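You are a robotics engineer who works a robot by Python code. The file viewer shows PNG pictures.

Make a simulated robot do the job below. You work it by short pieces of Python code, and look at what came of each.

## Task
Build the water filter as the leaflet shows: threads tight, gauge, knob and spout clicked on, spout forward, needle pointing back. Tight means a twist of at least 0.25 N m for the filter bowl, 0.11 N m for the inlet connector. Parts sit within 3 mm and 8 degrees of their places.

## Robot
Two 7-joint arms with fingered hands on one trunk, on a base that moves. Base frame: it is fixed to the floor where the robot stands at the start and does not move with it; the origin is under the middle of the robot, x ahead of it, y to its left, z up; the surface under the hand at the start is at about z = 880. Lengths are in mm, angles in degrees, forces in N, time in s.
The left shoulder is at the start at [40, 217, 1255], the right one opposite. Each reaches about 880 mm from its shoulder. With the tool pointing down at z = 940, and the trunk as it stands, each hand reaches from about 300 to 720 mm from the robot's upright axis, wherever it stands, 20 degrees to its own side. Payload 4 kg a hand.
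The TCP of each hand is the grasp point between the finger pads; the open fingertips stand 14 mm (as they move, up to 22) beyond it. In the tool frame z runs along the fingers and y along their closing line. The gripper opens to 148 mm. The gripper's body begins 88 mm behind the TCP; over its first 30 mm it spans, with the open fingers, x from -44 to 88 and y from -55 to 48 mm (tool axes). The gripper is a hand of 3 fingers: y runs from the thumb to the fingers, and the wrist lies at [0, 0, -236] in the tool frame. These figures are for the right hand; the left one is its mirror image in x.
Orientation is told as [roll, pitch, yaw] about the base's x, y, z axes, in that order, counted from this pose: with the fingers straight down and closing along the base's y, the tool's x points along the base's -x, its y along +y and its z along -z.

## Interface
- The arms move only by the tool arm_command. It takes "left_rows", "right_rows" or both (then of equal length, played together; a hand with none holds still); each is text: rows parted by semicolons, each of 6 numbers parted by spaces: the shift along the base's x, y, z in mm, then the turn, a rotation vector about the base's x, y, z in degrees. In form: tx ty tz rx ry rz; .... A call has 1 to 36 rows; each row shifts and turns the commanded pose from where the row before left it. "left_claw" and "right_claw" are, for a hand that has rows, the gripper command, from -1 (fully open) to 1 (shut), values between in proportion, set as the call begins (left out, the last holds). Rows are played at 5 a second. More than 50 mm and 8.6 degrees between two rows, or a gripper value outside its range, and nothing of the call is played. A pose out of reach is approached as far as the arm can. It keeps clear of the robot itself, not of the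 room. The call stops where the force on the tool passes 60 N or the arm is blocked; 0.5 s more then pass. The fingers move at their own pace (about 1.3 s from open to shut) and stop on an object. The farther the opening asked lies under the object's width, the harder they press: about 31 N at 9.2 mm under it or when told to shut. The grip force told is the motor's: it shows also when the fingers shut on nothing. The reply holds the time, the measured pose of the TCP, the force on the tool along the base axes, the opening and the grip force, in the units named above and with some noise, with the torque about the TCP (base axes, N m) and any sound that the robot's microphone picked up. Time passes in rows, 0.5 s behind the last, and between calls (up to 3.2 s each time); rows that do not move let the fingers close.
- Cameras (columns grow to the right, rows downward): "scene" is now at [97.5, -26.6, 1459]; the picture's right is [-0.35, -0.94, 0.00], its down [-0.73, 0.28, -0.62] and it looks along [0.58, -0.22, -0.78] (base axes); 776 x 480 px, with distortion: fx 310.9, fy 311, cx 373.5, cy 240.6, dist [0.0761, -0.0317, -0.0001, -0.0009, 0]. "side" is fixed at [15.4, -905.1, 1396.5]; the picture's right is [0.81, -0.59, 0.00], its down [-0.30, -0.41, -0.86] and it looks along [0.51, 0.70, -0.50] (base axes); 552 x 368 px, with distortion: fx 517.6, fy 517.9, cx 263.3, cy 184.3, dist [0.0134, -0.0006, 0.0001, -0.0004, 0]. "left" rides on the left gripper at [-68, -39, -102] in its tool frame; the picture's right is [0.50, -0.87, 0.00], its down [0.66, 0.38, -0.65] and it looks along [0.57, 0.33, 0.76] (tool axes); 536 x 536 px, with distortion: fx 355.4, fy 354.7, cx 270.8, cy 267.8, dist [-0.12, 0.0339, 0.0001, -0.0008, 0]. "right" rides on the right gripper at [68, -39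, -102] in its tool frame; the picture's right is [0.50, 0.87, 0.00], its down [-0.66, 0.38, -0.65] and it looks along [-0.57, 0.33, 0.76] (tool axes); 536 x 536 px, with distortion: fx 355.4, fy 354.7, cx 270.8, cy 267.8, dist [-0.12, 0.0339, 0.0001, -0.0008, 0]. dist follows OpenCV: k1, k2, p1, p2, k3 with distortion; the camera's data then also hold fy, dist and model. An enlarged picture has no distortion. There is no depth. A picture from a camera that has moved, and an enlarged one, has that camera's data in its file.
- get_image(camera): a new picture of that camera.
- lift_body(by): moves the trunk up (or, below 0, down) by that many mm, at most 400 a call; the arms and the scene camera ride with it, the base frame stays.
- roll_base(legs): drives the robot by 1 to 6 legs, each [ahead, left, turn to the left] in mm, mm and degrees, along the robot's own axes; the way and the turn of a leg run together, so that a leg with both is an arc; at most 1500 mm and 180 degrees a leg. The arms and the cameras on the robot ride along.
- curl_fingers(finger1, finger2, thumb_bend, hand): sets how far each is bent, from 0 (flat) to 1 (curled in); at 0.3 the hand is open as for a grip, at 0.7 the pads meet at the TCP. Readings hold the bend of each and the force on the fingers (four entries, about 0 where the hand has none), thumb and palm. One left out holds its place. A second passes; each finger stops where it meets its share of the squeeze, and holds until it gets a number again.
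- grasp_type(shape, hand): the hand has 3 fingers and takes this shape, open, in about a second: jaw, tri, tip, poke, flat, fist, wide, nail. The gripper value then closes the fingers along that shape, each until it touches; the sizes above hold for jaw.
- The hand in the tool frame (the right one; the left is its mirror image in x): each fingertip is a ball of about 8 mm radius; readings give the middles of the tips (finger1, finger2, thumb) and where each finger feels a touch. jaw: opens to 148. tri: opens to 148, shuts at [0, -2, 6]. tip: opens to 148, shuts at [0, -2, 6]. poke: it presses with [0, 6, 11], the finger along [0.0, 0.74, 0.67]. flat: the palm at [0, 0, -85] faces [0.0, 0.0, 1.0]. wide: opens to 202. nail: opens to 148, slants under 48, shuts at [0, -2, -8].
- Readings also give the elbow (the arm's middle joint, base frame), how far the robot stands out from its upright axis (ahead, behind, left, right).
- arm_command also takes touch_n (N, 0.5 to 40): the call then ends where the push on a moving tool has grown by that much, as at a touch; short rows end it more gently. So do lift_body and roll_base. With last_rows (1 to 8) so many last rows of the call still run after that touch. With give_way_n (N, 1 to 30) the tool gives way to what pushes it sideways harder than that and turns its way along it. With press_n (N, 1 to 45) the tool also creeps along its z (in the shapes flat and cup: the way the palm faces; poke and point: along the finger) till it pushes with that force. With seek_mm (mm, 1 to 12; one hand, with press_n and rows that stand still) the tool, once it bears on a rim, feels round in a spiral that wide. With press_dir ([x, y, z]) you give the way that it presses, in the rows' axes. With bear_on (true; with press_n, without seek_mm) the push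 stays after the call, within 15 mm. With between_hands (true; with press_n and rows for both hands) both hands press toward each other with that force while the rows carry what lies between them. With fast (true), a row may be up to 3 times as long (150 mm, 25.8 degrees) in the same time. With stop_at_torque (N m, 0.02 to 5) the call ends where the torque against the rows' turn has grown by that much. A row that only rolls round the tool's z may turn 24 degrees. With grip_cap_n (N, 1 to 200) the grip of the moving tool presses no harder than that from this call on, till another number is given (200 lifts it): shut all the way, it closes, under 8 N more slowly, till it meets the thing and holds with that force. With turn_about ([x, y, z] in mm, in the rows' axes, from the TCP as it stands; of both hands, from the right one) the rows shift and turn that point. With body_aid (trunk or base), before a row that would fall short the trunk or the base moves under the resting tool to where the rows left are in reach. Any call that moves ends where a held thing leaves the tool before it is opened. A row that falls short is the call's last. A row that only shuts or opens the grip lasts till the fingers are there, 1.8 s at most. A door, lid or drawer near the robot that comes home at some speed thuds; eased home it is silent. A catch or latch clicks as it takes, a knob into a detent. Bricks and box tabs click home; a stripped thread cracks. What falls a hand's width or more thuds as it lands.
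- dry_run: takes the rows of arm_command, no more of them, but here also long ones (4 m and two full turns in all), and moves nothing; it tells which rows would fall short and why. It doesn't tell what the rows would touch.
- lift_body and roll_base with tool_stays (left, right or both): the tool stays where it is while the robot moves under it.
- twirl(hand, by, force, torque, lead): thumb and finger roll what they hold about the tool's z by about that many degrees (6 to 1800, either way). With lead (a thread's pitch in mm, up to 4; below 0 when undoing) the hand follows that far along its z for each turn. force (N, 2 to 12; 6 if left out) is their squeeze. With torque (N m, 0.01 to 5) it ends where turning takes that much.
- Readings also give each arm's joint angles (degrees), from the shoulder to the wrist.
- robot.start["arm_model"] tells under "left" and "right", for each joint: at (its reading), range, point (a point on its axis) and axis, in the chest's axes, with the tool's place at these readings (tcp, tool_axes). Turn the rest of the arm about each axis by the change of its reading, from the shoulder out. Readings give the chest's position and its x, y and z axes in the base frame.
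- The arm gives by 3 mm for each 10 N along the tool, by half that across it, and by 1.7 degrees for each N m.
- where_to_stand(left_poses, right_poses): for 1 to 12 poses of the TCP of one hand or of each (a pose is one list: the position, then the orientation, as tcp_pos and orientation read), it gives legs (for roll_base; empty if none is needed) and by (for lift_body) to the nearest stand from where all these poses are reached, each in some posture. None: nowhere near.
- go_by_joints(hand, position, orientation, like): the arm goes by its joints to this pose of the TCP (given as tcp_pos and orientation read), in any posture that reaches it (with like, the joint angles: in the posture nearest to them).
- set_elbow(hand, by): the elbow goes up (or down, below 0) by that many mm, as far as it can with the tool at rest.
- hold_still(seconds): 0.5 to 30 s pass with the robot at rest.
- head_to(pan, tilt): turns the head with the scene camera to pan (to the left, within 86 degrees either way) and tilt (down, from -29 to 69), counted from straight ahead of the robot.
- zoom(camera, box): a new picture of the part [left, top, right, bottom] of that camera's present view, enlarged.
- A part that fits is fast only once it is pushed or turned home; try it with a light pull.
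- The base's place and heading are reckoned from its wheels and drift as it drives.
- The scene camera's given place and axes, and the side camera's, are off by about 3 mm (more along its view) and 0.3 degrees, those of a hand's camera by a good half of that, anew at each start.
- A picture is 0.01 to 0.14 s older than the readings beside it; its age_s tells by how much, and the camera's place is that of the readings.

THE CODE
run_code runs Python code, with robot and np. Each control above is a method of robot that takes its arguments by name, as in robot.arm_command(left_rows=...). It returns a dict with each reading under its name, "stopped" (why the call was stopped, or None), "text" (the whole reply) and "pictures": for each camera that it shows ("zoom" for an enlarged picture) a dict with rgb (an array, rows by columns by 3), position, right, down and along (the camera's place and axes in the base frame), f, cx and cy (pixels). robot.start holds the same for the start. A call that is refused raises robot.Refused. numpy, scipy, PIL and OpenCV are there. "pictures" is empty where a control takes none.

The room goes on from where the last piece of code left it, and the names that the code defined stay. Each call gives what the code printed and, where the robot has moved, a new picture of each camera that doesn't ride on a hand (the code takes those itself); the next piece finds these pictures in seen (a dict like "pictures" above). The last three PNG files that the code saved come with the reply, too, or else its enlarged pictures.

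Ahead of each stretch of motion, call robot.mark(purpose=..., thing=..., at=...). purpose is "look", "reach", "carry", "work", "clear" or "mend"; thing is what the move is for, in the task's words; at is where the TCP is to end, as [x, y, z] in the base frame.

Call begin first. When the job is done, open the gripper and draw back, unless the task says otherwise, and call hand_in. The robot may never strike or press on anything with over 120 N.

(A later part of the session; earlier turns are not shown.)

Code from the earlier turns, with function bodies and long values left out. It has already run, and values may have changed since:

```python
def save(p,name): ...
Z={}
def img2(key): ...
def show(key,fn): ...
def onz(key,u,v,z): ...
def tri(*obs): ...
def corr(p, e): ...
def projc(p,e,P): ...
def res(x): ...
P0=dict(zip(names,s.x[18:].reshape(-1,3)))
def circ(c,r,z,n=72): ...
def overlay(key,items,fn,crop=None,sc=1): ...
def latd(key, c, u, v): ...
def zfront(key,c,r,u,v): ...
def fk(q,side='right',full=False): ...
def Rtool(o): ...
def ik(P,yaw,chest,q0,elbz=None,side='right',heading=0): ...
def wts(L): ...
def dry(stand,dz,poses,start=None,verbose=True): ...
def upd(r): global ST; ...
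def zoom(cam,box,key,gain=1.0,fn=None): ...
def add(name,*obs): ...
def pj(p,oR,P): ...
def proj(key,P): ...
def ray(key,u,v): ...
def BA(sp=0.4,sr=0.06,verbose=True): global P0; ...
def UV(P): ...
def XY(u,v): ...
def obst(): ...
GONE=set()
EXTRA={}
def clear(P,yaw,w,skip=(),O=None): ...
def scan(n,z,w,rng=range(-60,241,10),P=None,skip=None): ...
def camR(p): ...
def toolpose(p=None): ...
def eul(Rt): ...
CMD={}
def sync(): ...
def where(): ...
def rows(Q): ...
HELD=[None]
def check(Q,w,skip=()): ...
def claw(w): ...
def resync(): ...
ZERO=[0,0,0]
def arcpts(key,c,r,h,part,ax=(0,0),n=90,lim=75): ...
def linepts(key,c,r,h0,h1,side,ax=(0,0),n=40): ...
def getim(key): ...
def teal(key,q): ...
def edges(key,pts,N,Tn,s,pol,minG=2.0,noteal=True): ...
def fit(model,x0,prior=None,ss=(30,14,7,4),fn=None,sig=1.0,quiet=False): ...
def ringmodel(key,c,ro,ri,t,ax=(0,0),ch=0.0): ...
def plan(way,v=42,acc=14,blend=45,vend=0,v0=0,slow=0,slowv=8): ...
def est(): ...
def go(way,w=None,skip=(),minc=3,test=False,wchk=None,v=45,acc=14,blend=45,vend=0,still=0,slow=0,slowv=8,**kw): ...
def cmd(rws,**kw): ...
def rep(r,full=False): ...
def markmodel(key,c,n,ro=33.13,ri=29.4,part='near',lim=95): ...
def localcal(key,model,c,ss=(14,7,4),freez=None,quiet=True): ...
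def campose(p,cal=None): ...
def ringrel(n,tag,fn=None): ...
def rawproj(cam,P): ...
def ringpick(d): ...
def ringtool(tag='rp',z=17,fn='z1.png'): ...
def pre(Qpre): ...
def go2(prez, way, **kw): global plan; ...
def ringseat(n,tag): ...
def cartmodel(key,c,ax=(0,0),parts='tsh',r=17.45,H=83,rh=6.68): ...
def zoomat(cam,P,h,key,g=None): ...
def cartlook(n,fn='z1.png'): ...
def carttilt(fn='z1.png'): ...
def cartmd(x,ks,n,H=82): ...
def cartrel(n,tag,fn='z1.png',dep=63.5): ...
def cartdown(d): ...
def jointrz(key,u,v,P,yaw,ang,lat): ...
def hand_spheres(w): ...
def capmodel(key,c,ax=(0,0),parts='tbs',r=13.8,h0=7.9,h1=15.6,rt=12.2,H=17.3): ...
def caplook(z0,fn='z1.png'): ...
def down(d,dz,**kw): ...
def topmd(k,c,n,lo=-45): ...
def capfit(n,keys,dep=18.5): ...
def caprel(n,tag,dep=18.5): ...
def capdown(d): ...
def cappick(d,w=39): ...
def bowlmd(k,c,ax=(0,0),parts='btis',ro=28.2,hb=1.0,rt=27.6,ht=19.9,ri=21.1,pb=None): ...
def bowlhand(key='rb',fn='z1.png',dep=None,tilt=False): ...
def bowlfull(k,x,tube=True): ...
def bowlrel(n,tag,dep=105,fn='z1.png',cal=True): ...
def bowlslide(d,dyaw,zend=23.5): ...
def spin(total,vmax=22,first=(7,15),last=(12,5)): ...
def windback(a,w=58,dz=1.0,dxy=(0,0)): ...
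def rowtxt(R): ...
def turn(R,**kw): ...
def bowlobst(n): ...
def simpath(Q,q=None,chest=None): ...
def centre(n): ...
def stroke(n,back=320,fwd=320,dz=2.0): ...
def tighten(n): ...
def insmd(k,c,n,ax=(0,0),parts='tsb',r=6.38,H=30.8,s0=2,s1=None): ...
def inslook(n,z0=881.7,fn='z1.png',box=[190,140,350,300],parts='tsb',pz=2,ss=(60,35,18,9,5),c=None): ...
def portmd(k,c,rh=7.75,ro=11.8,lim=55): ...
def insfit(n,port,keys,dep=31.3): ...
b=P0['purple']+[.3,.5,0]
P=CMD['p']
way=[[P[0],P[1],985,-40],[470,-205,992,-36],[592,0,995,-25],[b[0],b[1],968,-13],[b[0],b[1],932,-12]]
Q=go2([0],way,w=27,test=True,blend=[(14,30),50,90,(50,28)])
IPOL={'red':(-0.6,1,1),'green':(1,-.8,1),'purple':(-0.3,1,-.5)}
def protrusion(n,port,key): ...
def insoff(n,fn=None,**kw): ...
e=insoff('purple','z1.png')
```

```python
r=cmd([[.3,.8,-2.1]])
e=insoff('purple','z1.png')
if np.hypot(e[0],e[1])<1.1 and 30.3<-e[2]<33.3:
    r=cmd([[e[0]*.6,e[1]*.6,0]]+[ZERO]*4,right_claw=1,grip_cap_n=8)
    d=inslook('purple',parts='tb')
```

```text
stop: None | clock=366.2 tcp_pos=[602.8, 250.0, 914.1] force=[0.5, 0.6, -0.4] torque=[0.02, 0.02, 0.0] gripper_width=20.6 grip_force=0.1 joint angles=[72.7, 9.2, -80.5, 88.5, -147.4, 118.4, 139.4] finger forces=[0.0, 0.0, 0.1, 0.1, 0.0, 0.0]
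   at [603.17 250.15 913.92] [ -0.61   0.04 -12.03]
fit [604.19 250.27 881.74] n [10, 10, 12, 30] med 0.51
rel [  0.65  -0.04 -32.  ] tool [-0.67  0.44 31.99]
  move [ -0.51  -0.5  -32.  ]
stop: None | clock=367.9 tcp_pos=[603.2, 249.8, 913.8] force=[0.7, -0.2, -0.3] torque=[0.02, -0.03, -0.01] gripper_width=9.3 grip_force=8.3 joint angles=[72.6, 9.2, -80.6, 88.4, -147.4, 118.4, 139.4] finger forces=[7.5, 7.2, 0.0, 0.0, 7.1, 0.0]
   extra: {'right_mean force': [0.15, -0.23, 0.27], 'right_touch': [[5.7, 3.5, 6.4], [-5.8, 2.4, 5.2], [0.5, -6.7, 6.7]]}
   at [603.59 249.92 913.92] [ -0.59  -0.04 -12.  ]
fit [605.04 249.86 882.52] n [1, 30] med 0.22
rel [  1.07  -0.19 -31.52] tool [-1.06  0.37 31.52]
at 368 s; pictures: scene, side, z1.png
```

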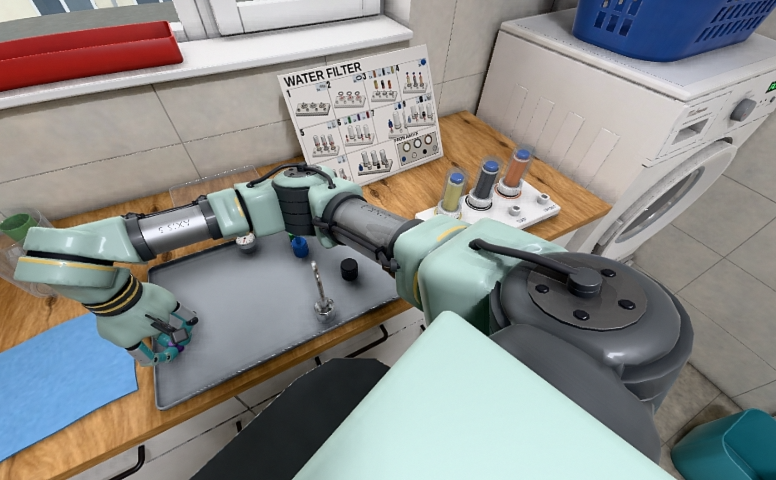

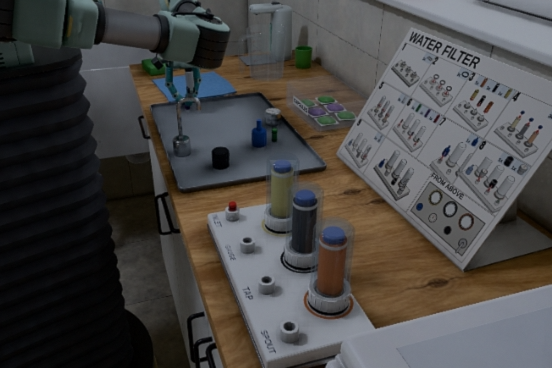

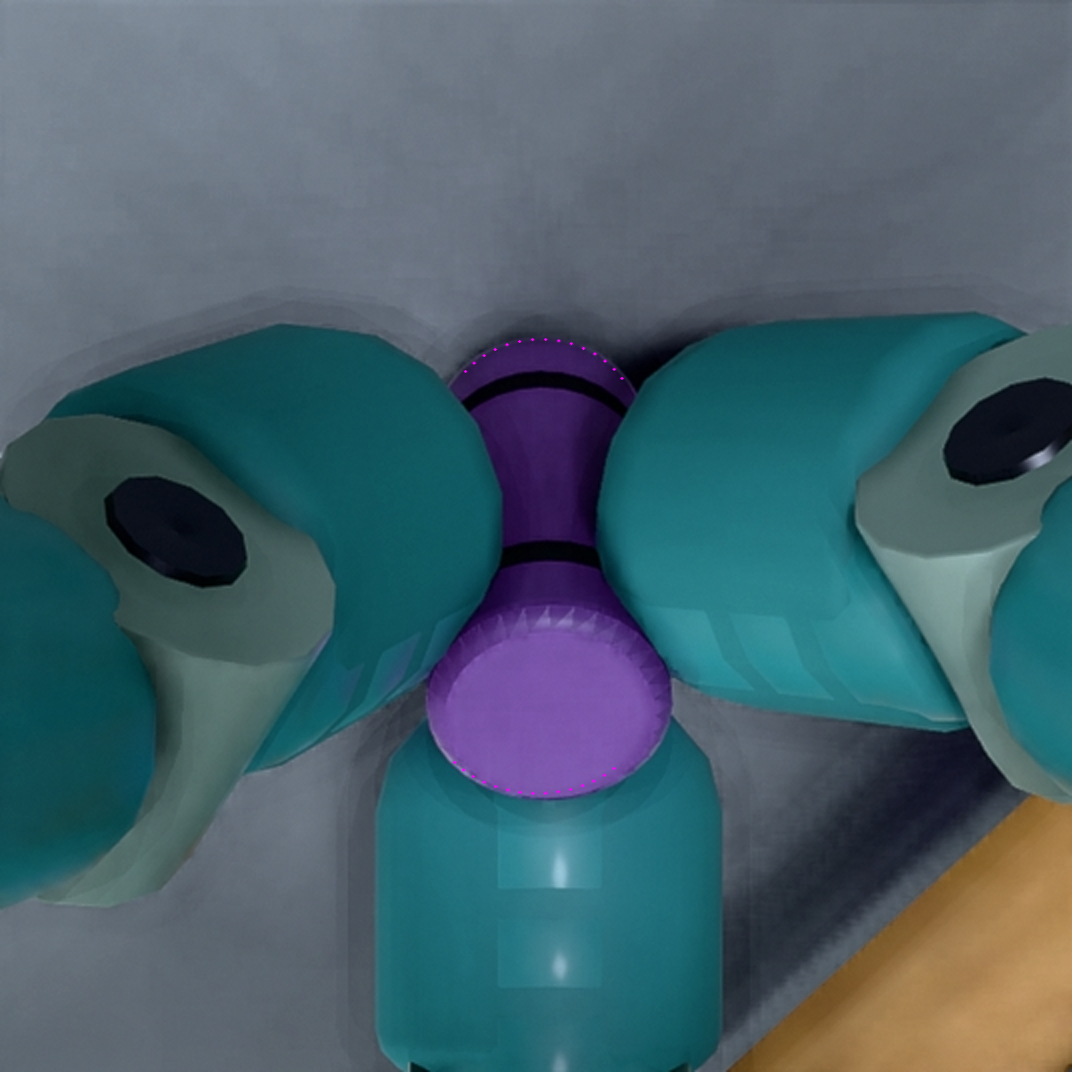

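```python
GONE.add('purple');HELD[0]=(6.6,31.8)
P=CMD['p'];m=P0['tap']
way=[[P[0],P[1],965,-13],[595,0,995,-26],[385,-250,998,-44],[322,-420,992,-49],[m[0]-2,m[1],982,-49],[m[0],m[1],965.5,-49]]
kw=dict(blend=[(30,50),100,70,(50,25),(20,12)],skip=('tap',))
Q=go2([2,5],way,test=True,**kw);print(np.round(Q));print(check(Q[5:],10,('tap',)))
robot.mark(purpose='carry',thing='purple insert',at=[m[0],m[1],944])
r=go2([2,5],way,minc=8,**kw)
def insrel(n,port,tag):
    m=P0[port];zoom('right',[190,120,350,280],'r'+tag,1.0);zoomat('side',m+[0,0,8],28,'d'+tag)
    return insfit(n,port,['r'+tag,'d'+tag])
d=insrel('purple','tap','74')
```

```text
rows 25 clear (16.5, 'Kcart', array([ 329., -425.,  989.,  -49.])) every row is in reach
[[ 604.  250.  914.  -12.]
 [ 604.  250.  916.  -12.]
 [ 604.  250.  921.  -12.]
 [ 604.  250.  934.  -12.]
 [ 603.  240.  957.  -13.]
 [ 602.  204.  970.  -15.]
 [ 601.  161.  976.  -18.]
 [ 599.  119.  981.  -20.]
 [ 597.   76.  986.  -22.]
 [ 589.   34.  990.  -24.]
 [ 575.   -6.  993.  -27.]
 [ 554.  -44.  995.  -29.]
 [ 529.  -79.  996.  -32.]
 [ 501. -112.  996.  -34.]
 [ 474. -145.  997.  -36.]
 [ 446. -177.  997.  -39.]
 [ 419. -211.  997.  -41.]
 [ 394. -246.  997.  -43.]
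 [ 374. -284.  997.  -45.]
 [ 358. -323.  995.  -46.]
 [ 343. -364.  994.  -47.]
 [ 330. -404.  992.  -48.]
 [ 329. -436.  988.  -49.]
 [ 337. -457.  981.  -49.]
 [ 340. -463.  970.  -49.]
 [ 341. -463.  966.  -49.]]
(16.3, 'Kcart', array([ 329., -425.,  989.,  -49.]))
rows 25 clear (16.5, 'Kcart', array([ 329., -425.,  989.,  -49.])) every row is in reach
stop: None | clock=374.0 tcp_pos=[339.0, -464.5, 964.0] force=[-0.4, 1.1, 0.4] torque=[-0.01, -0.04, 0.0] gripper_width=10.7 grip_force=8.0 joint angles=[61.3, 106.9, -79.8, 87.5, -106.3, 87.1, 94.0] finger forces=[6.7, 7.4, 0.1, 0.1, 7.5, 0.0]
   extra: {'right_touch': [[5.1, 3.1, 5.1], [-6.2, 3.0, 3.8], [0.0, -6.1, 5.1]]}
   est [ 339.87 -464.06  964.68] aim [ 340.81 -463.21  965.5   -49.  ] [ -0.15   0.13 -48.87]
r74 [ 0.94 -0.94  0.  ] d74 [-0.27 -0.71  0.  ] 
fit [ 338.33 -466.64  936.98] n [7, 22, 15, 0] med 0.38
offset [-2.48 -3.43  8.4 ]
at 374 s; pictures: scene, side, z1.png, z2.png
```

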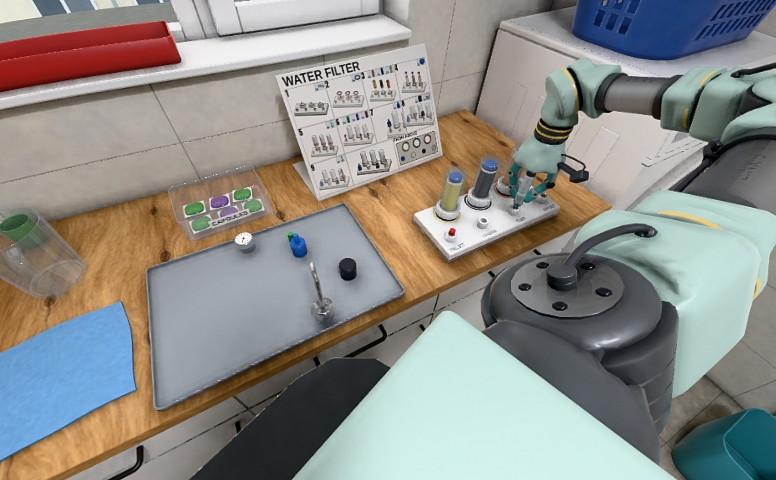

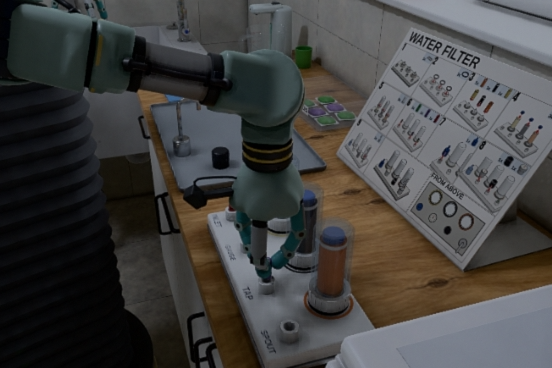

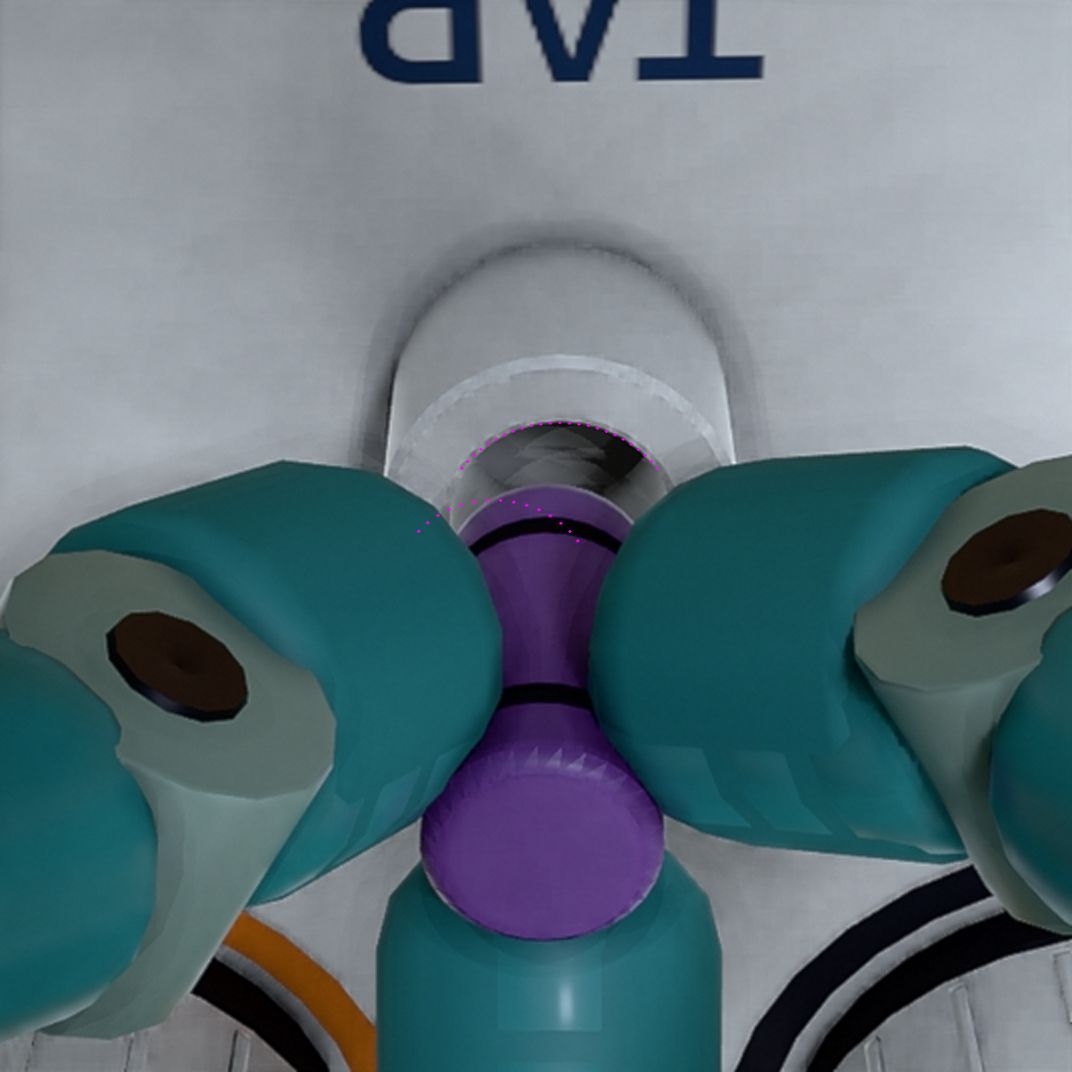

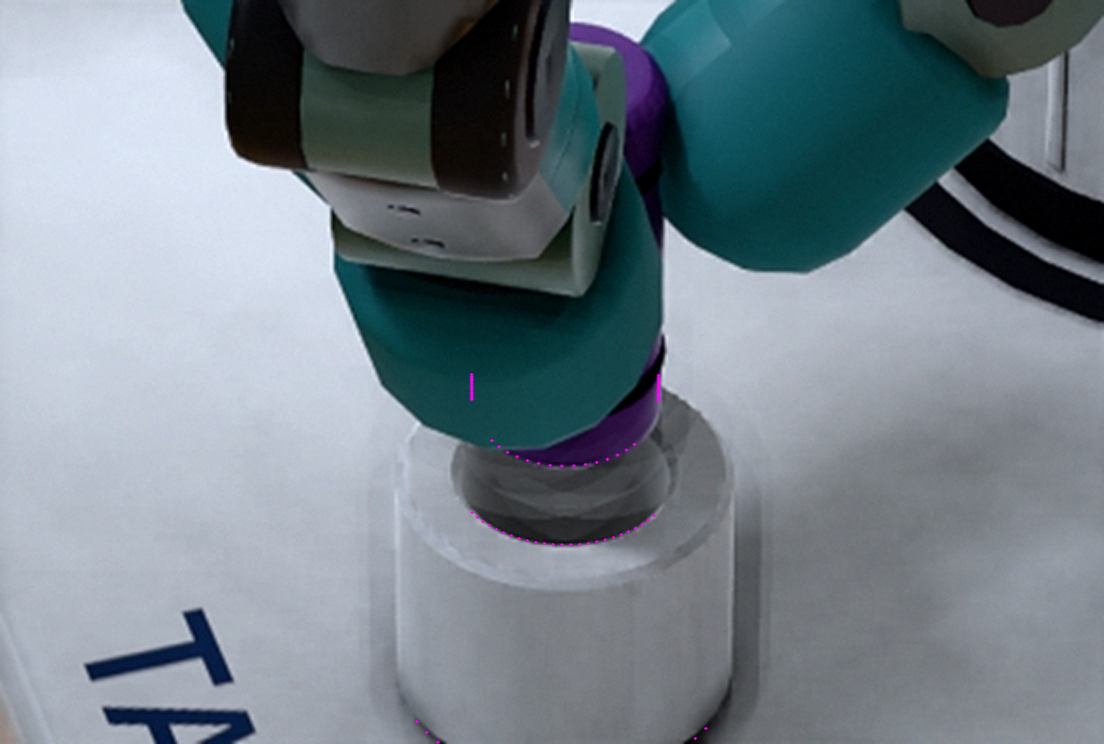

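```python
def insfit(n,port,keys,dep=31.3,ss=(14,9,5,4)):
    m=P0[port];P=CMD['p']
    for k in keys: Z[k].pop('loc',None);print(k,localcal(k,lambda k,c:portmd(k,c),m,ss=(45,25,12,6),freez=False),end=' ')
    print()
    def md(y,ks): return sum([[(k,arcpts(k,y[:3],6.08,0.8,'near',n=30,lim=42 if k[0]=='r' else 55),IPOL[n])]+(insmd(k,y[:3],n,parts='s',s0=1.5,s1=3.8) if k[0]!='r' else []) for k in ks],[])
    Pt,Rt=toolpose();y0=Pt+Rt@np.array([-1.05,.5,dep])+Z[keys[0]]['loc']
    y=fit(lambda y:md(y,keys),y0,prior=[5,5,5],ss=ss)
    for i,k in enumerate(keys): overlay(k,[g[0][::2] for _,g,_ in portmd(k,m)+md(y,[k])],'z%d.png'%(i+1))
    print('guess',y0-m,'offset',y-m);return y-m
d=insfit('purple','tap',['r74','d74'])
```

```text
r74 [ 0.94 -0.94  0.  ] d74 [-0.27 -0.71  0.  ] 
fit [ 340.15 -463.75  933.99] n [30, 22, 12, 0] med 0.66
guess [-1.   -0.78  4.67] offset [-0.66 -0.54  5.42]
at 374 s; pictures: z1.png, z2.png
```

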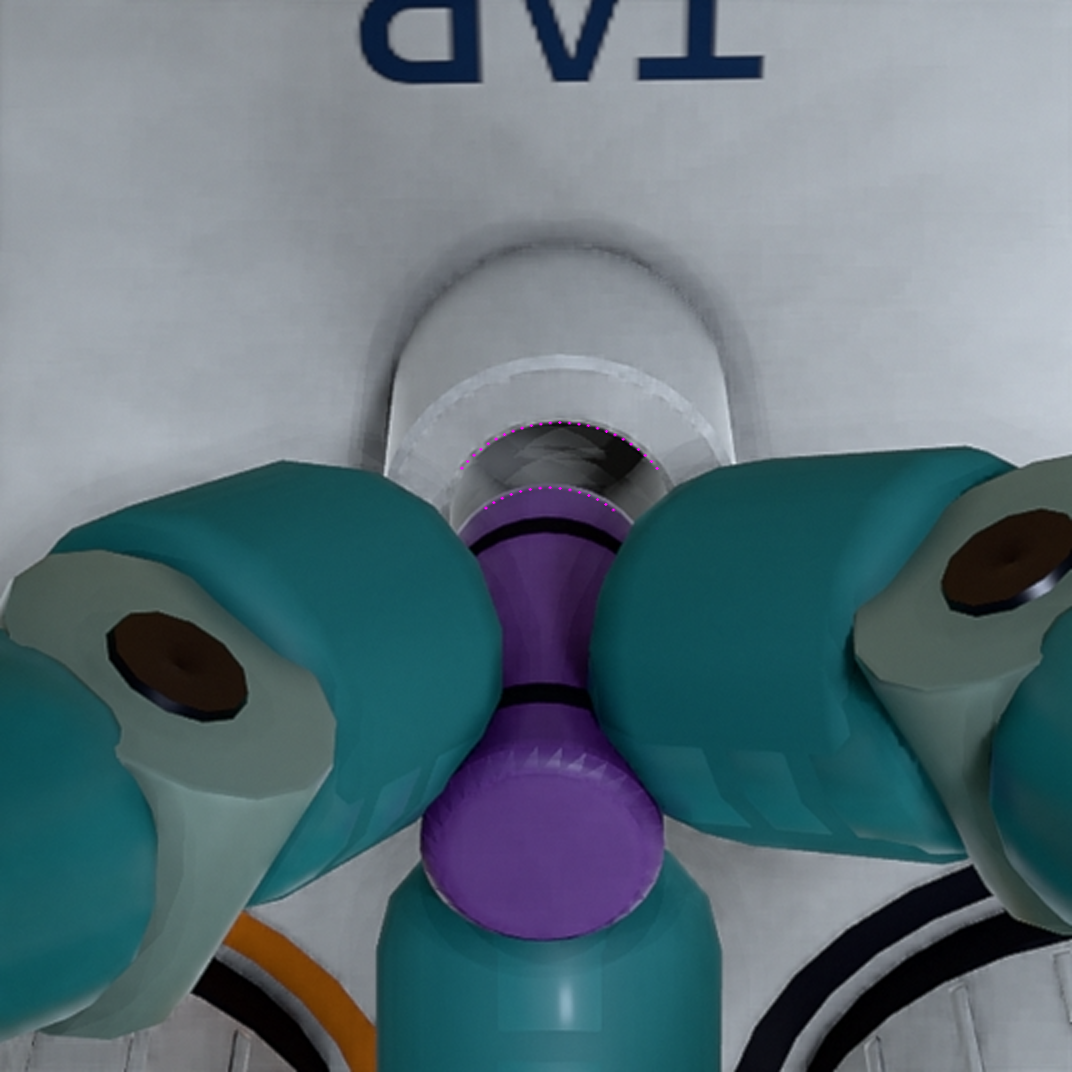

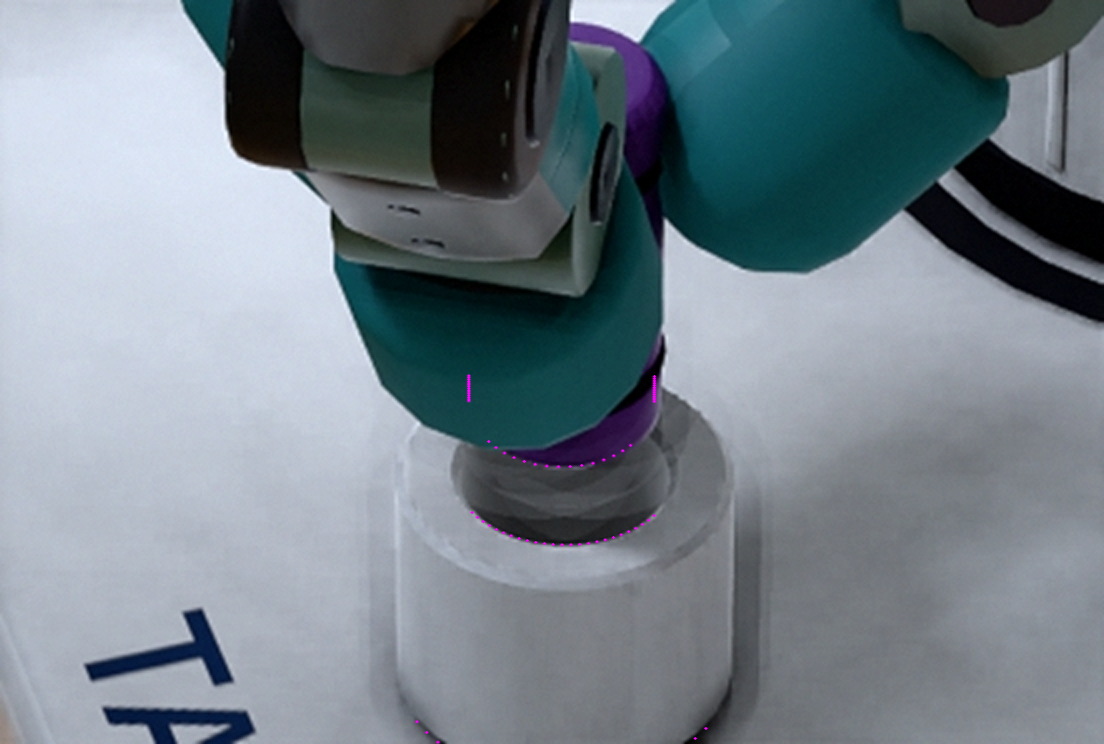

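```python
z0=CMD['p'][2]
r=cmd([[.2,.5,-1.2],[.2,.2,-2.3]]+[[0,0,-2.5]]+[[0,0,-4]]*3+[[0,0,-1.5]]*5,touch_n=3.5)
print('went down',z0-CMD['p'][2])
zoom('right',[190,120,350,280],'r75',1.0,'z1.png')
scan('green',914,21,range(-70,-9,5));scan('green',914,26,range(-70,-9,5));scan('green',932,27,range(-70,-9,5))
```

```text
stop: stopped in row 11 (right hand): the force on the tool changed by as much as was asked; the commanded pose now lies on the row's line, as far along as the tool got | clock=376.7 tcp_pos=[341.1, -463.3, 945.4] force=[-0.4, 0.1, 1.8] torque=[-0.01, 0.01, -0.01] gripper_width=10.6 grip_force=7.6 joint angles=[61.3, 105.7, -82.9, 87.1, -104.8, 83.0, 95.8] finger forces=[6.3, 9.7, 0.0, 0.1, 7.8, 0.0]
   extra: {'right_touch': [[5.1, 2.7, 4.7], [-6.6, 3.0, 6.4], [0.2, -6.5, 5.5]], 'stopped in row 11 (right hand)': "the force on the tool changed by as much as was asked; the commanded pose now lies on the row's line, as far along as the tool got"}
   at [ 340.78 -463.29  944.77] [ -0.14   0.05 -48.96]
went down 19.912541382869108
green -70:-5con -65:-3con -60:-1con -55:1con -50:3con -45:5con -40:8con -35:6con -30:3con -25:1con -20:-2con -15:-4con -10:-7con
green -70:-6con -65:-4con -60:-1con -55:1con -50:3con -45:6con -40:8con -35:6con -30:4con -25:1con -20:-2con -15:-4con -10:-7con
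green -70:1con -65:2con -60:4con -55:5con -50:6con -45:8con -40:10con -35:8con -30:6con -25:5con -20:4con -15:2con -10:1con
at 377 s; pictures: scene, side, z1.png
```

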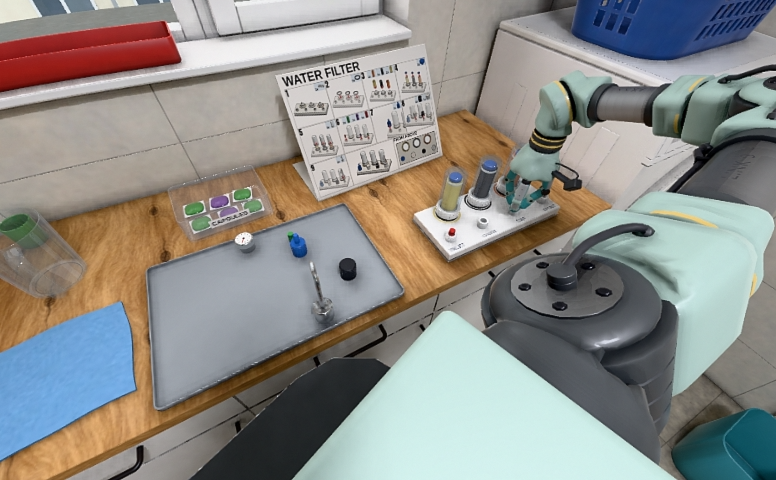

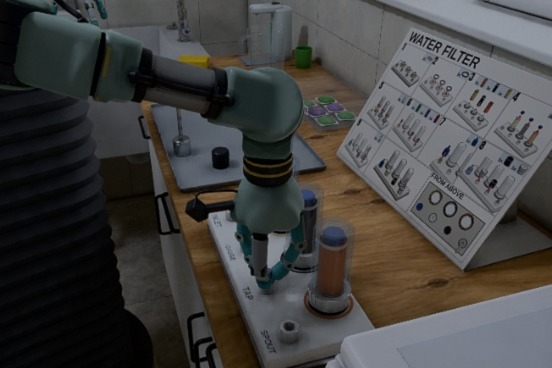

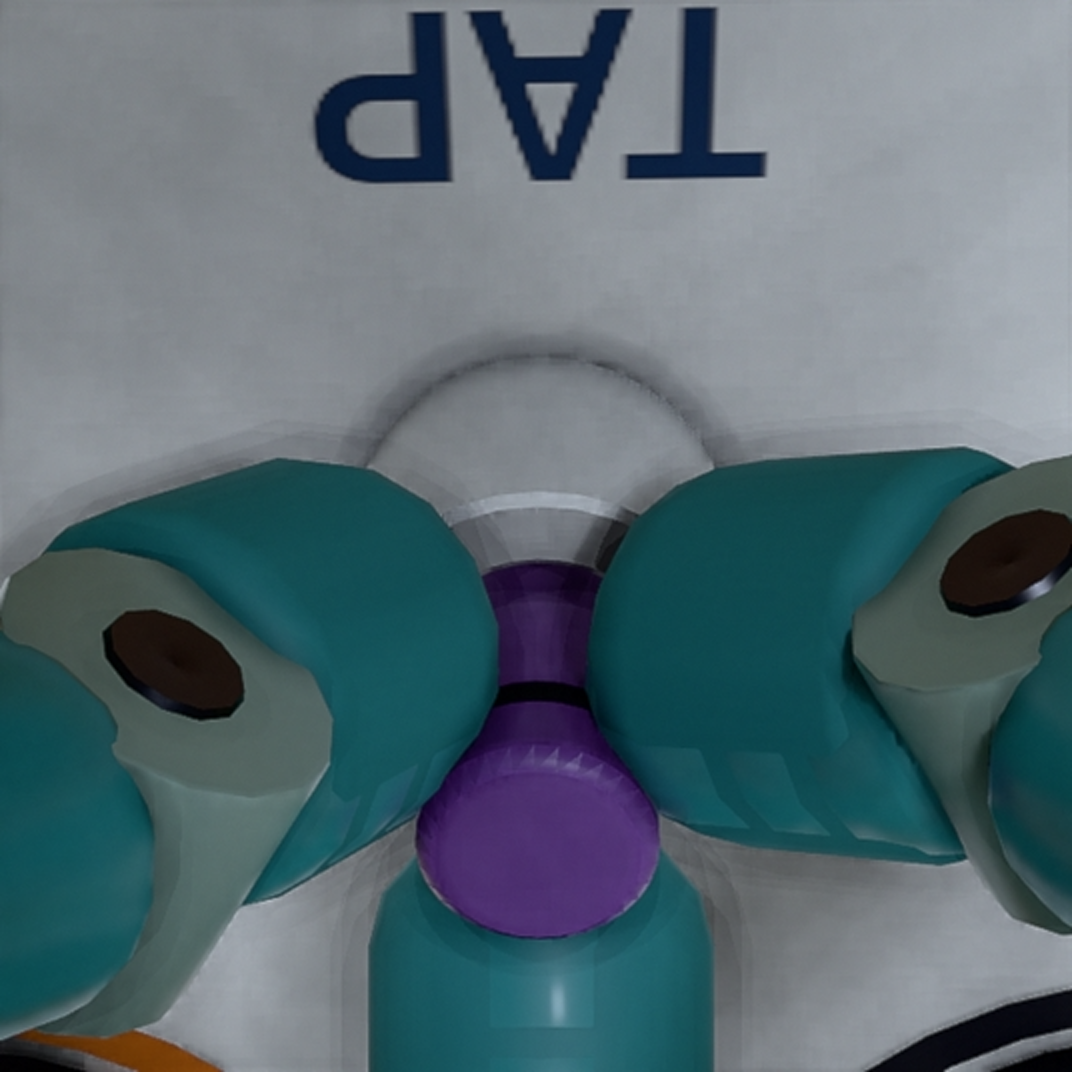

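```python
HELD[0]=None;EXTRA['purI']=[(P0['tap'],6.6,941)];EXTRA['redI']=[(P0['inlet'],6.6,941)]
b=np.array([670.3,-43.0,0]);P=CMD['p']
way=[[P[0],P[1],978,-49],[320,-420,988,-49],[385,-250,990,-46],[b[0],b[1],975,-40],[b[0],b[1],932,-40]]
kw=dict(blend=[(12,15),(25,50),70,(50,22)])
Q=go2([0],way,w=26,test=True,**kw);print(np.round(Q));print(check(Q[3:],26))
robot.mark(purpose='reach',thing='green insert',at=[b[0],b[1],914])
r=go2([0],way,w=26,**kw)
e=insoff('green','z1.png')
zoomat('side',P0['tap']+[0,0,8],28,'d76');show('d76','z2.png');protrusion('purple','tap','d76')
```

```text
rows 19 clear (5.2, 'tap', array([ 341., -463.,  945.,  -49.])) every row is in reach
[[ 341. -463.  945.  -49.]
 [ 341. -463.  945.  -49.]
 [ 341. -463.  954.  -49.]
 [ 339. -459.  977.  -49.]
 [ 327. -426.  986.  -49.]
 [ 335. -382.  988.  -48.]
 [ 350. -340.  989.  -48.]
 [ 367. -299.  989.  -47.]
 [ 389. -261.  989.  -46.]
 [ 419. -228.  988.  -45.]
 [ 454. -200.  986.  -45.]
 [ 490. -174.  984.  -44.]
 [ 526. -148.  983.  -43.]
 [ 562. -122.  981.  -42.]
 [ 598.  -96.  979.  -42.]
 [ 633.  -70.  977.  -41.]
 [ 660.  -51.  970.  -40.]
 [ 670.  -43.  951.  -40.]
 [ 670.  -43.  937.  -40.]
 [ 670.  -43.  932.  -40.]]
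(10.0, 'conn', array([670., -43., 932., -40.]))
rows 19 clear (5.2, 'tap', array([ 341., -463.,  945.,  -49.])) every row is in reach
stop: None | clock=381.9 tcp_pos=[671.6, -40.8, 931.4] force=[0.2, 0.3, -0.1] torque=[0.02, -0.01, 0.0] gripper_width=26.9 grip_force=0.0 joint angles=[71.9, 41.5, -72.1, 86.0, -142.7, 116.1, 133.8] finger forces=[0.1, 0.1, 0.0, 0.0, 0.0, 0.0]
   est [671.06 -41.45 931.65] aim [670.3 -43.  932.  -40. ] [ -0.26  -0.02 -40.07]
fit [668.96 -41.36 884.83] n [30, 26, 25, 12] med 1.46
rel [ -2.31  -0.81 -46.72] tool [ 1.26 -1.9  46.73]
  move [ -2.79  -0.82 -48.23]
fit [-0.48 12.13] n [30, 14, 15] med 0.34
protrudes 12.12725753853732
at 382 s; pictures: scene, side, z1.png, z2.png
```

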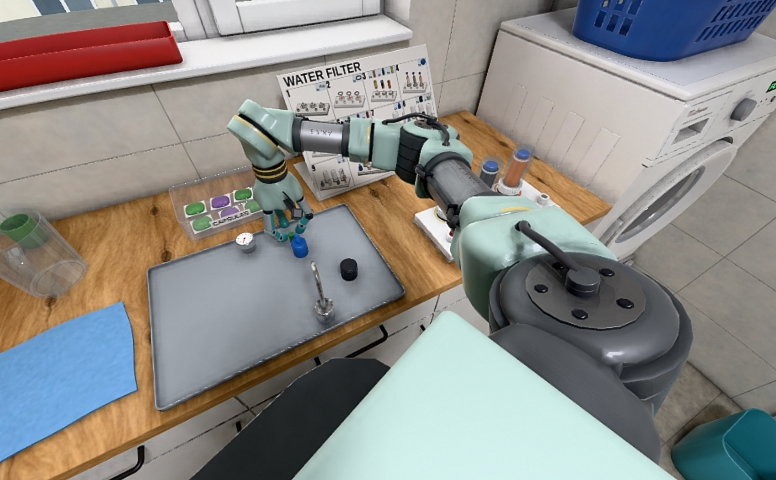

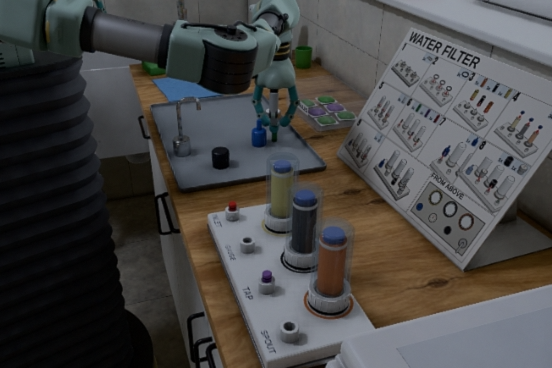

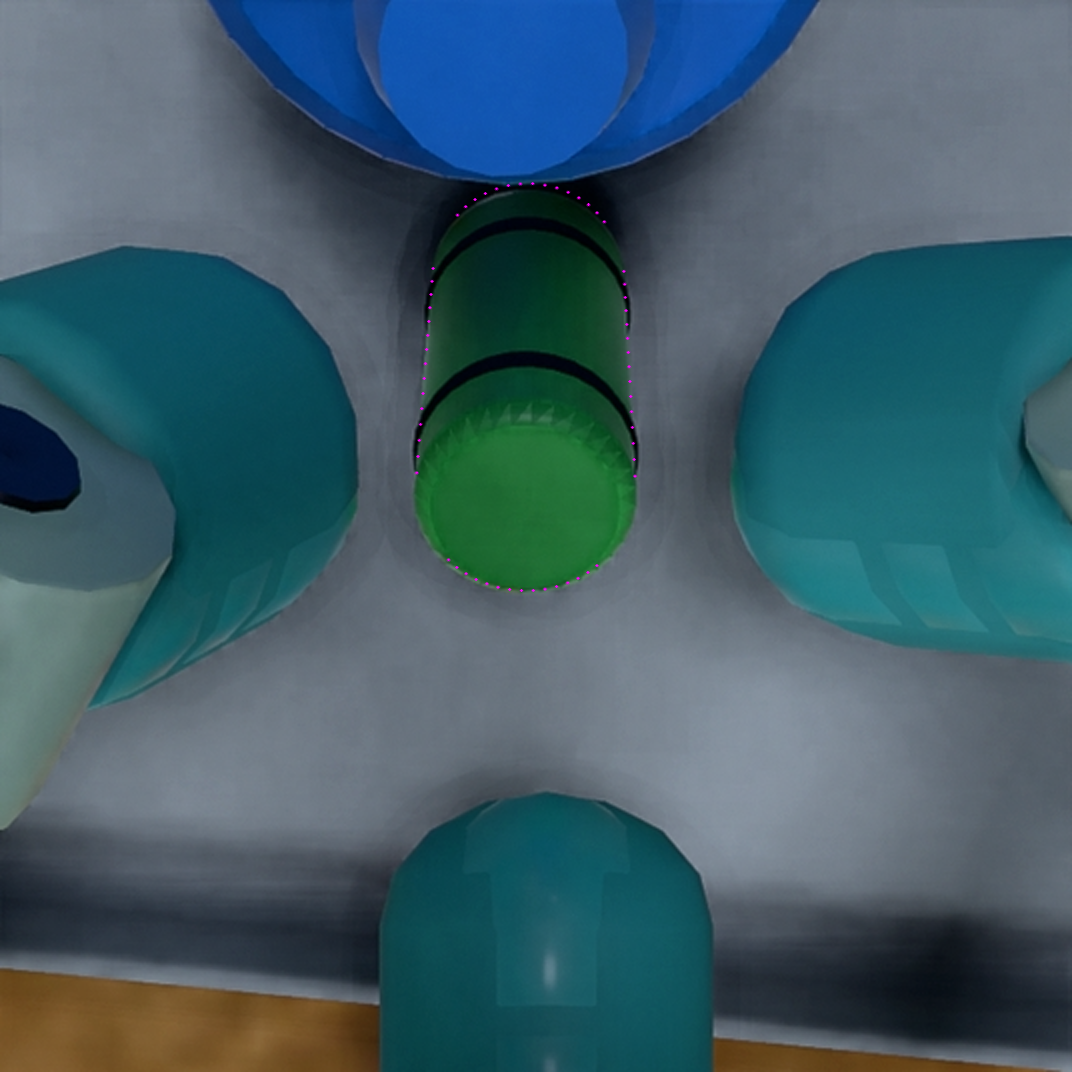

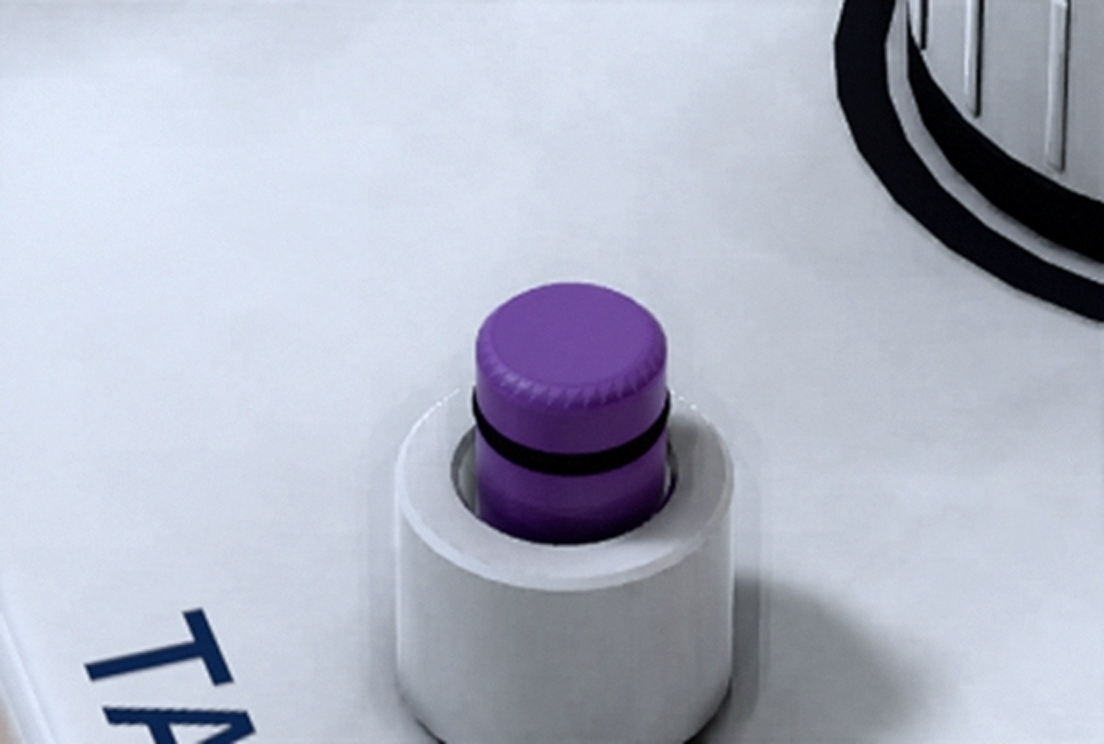

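```python
e=insoff('green',parts='ts',pz=1)
r=down(e,e[2]+30.8,right_claw=claw(21))
e=insoff('green','z1.png',parts='ts',pz=1,ss=(40,25,14,7,5))
```

```text
fit [669.92 -41.48 883.41] n [30, 25, 20] med 0.95
rel [ -1.34  -0.93 -48.14] tool [ 0.44 -1.36 48.14]
  move [ -2.19  -0.87 -48.94]
stop: None | clock=383.9 tcp_pos=[667.2, -41.8, 912.1] force=[-0.1, 0.0, 0.0] torque=[0.0, -0.01, 0.0] gripper_width=20.0 grip_force=0.2 joint angles=[69.5, 41.6, -71.7, 86.2, -143.1, 114.0, 134.7] finger forces=[0.1, 0.0, 0.1, 0.1, 0.0, 0.0]
   at [667.48 -41.55 912.17] [ -0.22   0.   -40.18]
fit [670.45 -40.88 881.66] n [3, 18, 9] med 0.44
rel [  2.69   0.43 -30.59] tool [-1.78  2.18 30.58]
  move [  1.35   0.59 -30.43]
at 384 s; pictures: scene, side, z1.png
```

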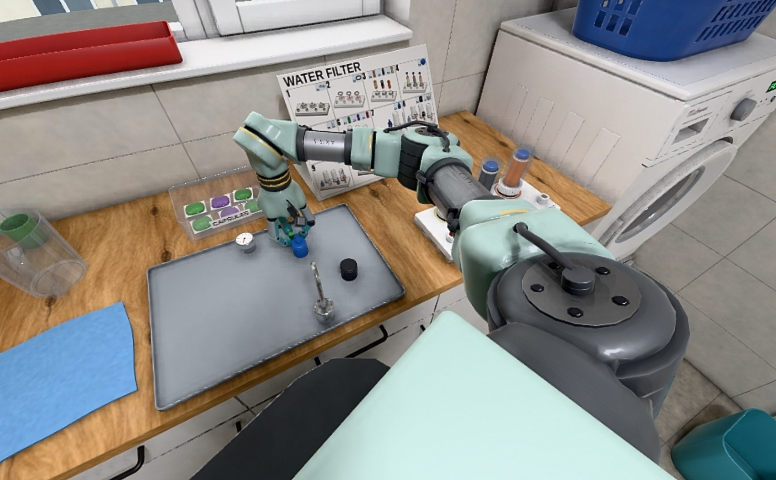

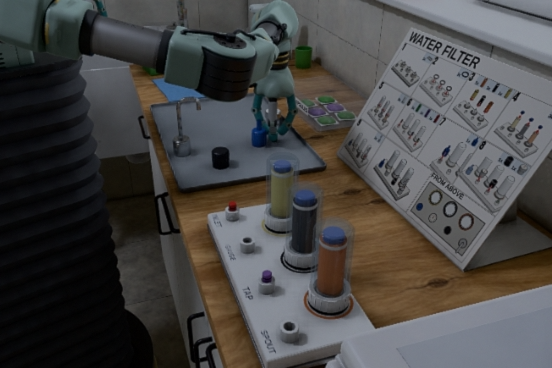

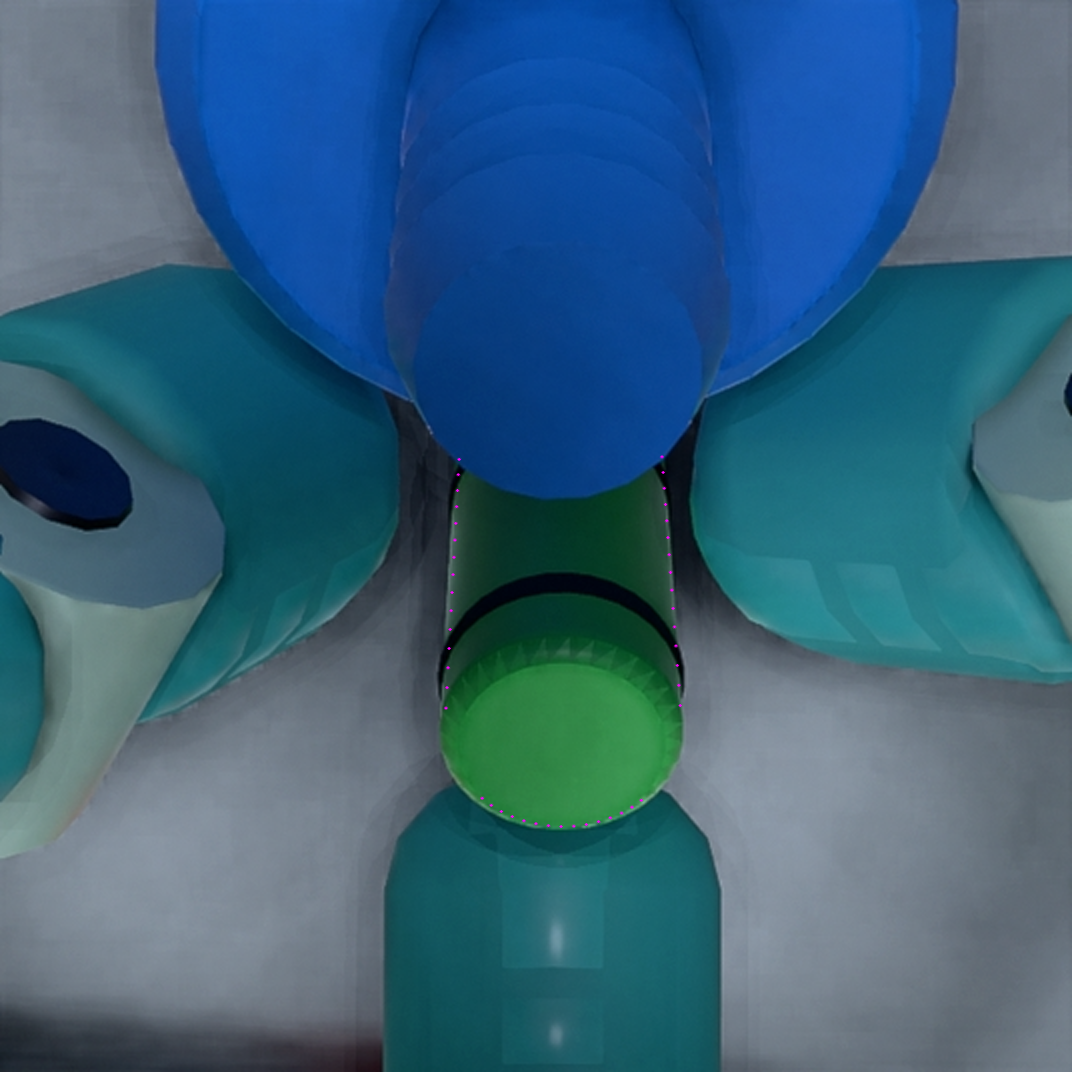

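```python
r=cmd([[1.1,.5,1.0]])
e=insoff('green','z1.png',parts='ts',pz=1,ss=(30,20,12,7,5))
if np.hypot(e[0],e[1])<1.1 and 29.8<-e[2]<33.3:
    r=cmd([[e[0]*.6,e[1]*.6,0]]+[ZERO]*4,right_claw=1,grip_cap_n=8)
    zoom('right',[190,140,350,300],'ri',1.1,'z1.png')
```

```text
stop: None | clock=384.6 tcp_pos=[670.2, -41.8, 913.7] force=[-0.5, 0.5, -0.1] torque=[0.0, 0.0, -0.01] gripper_width=20.0 grip_force=0.1 joint angles=[69.8, 41.5, -71.8, 85.7, -143.0, 114.1, 134.4] finger forces=[0.0, 0.0, 0.1, 0.1, 0.1, 0.0]
   at [670.07 -42.21 914.64] [ -0.36  -0.02 -40.1 ]
fit [671.52 -42.19 882.89] n [7, 19, 12] med 0.96
rel [  1.58   0.42 -32.69] tool [-0.92  1.54 32.68]
  move [  0.34   0.56 -32.72]
stop: None | clock=386.3 tcp_pos=[669.9, -41.8, 913.3] force=[0.0, 0.4, 0.1] torque=[0.01, -0.02, 0.03] gripper_width=8.9 grip_force=8.3 joint angles=[69.7, 41.5, -71.8, 85.8, -143.1, 114.1, 134.4] finger forces=[6.9, 7.1, 0.1, 0.0, 7.0, 0.0]
   extra: {'right_mean force': [-0.3, 0.05, -0.25], 'right_touch': [[6.3, 3.9, 5.2], [-6.0, 4.2, 5.4], [0.3, -3.9, 6.1]]}
   at [669.77 -42.22 914.29] [ -0.36  -0.02 -40.11]
at 386 s; pictures: scene, side, z1.png
```

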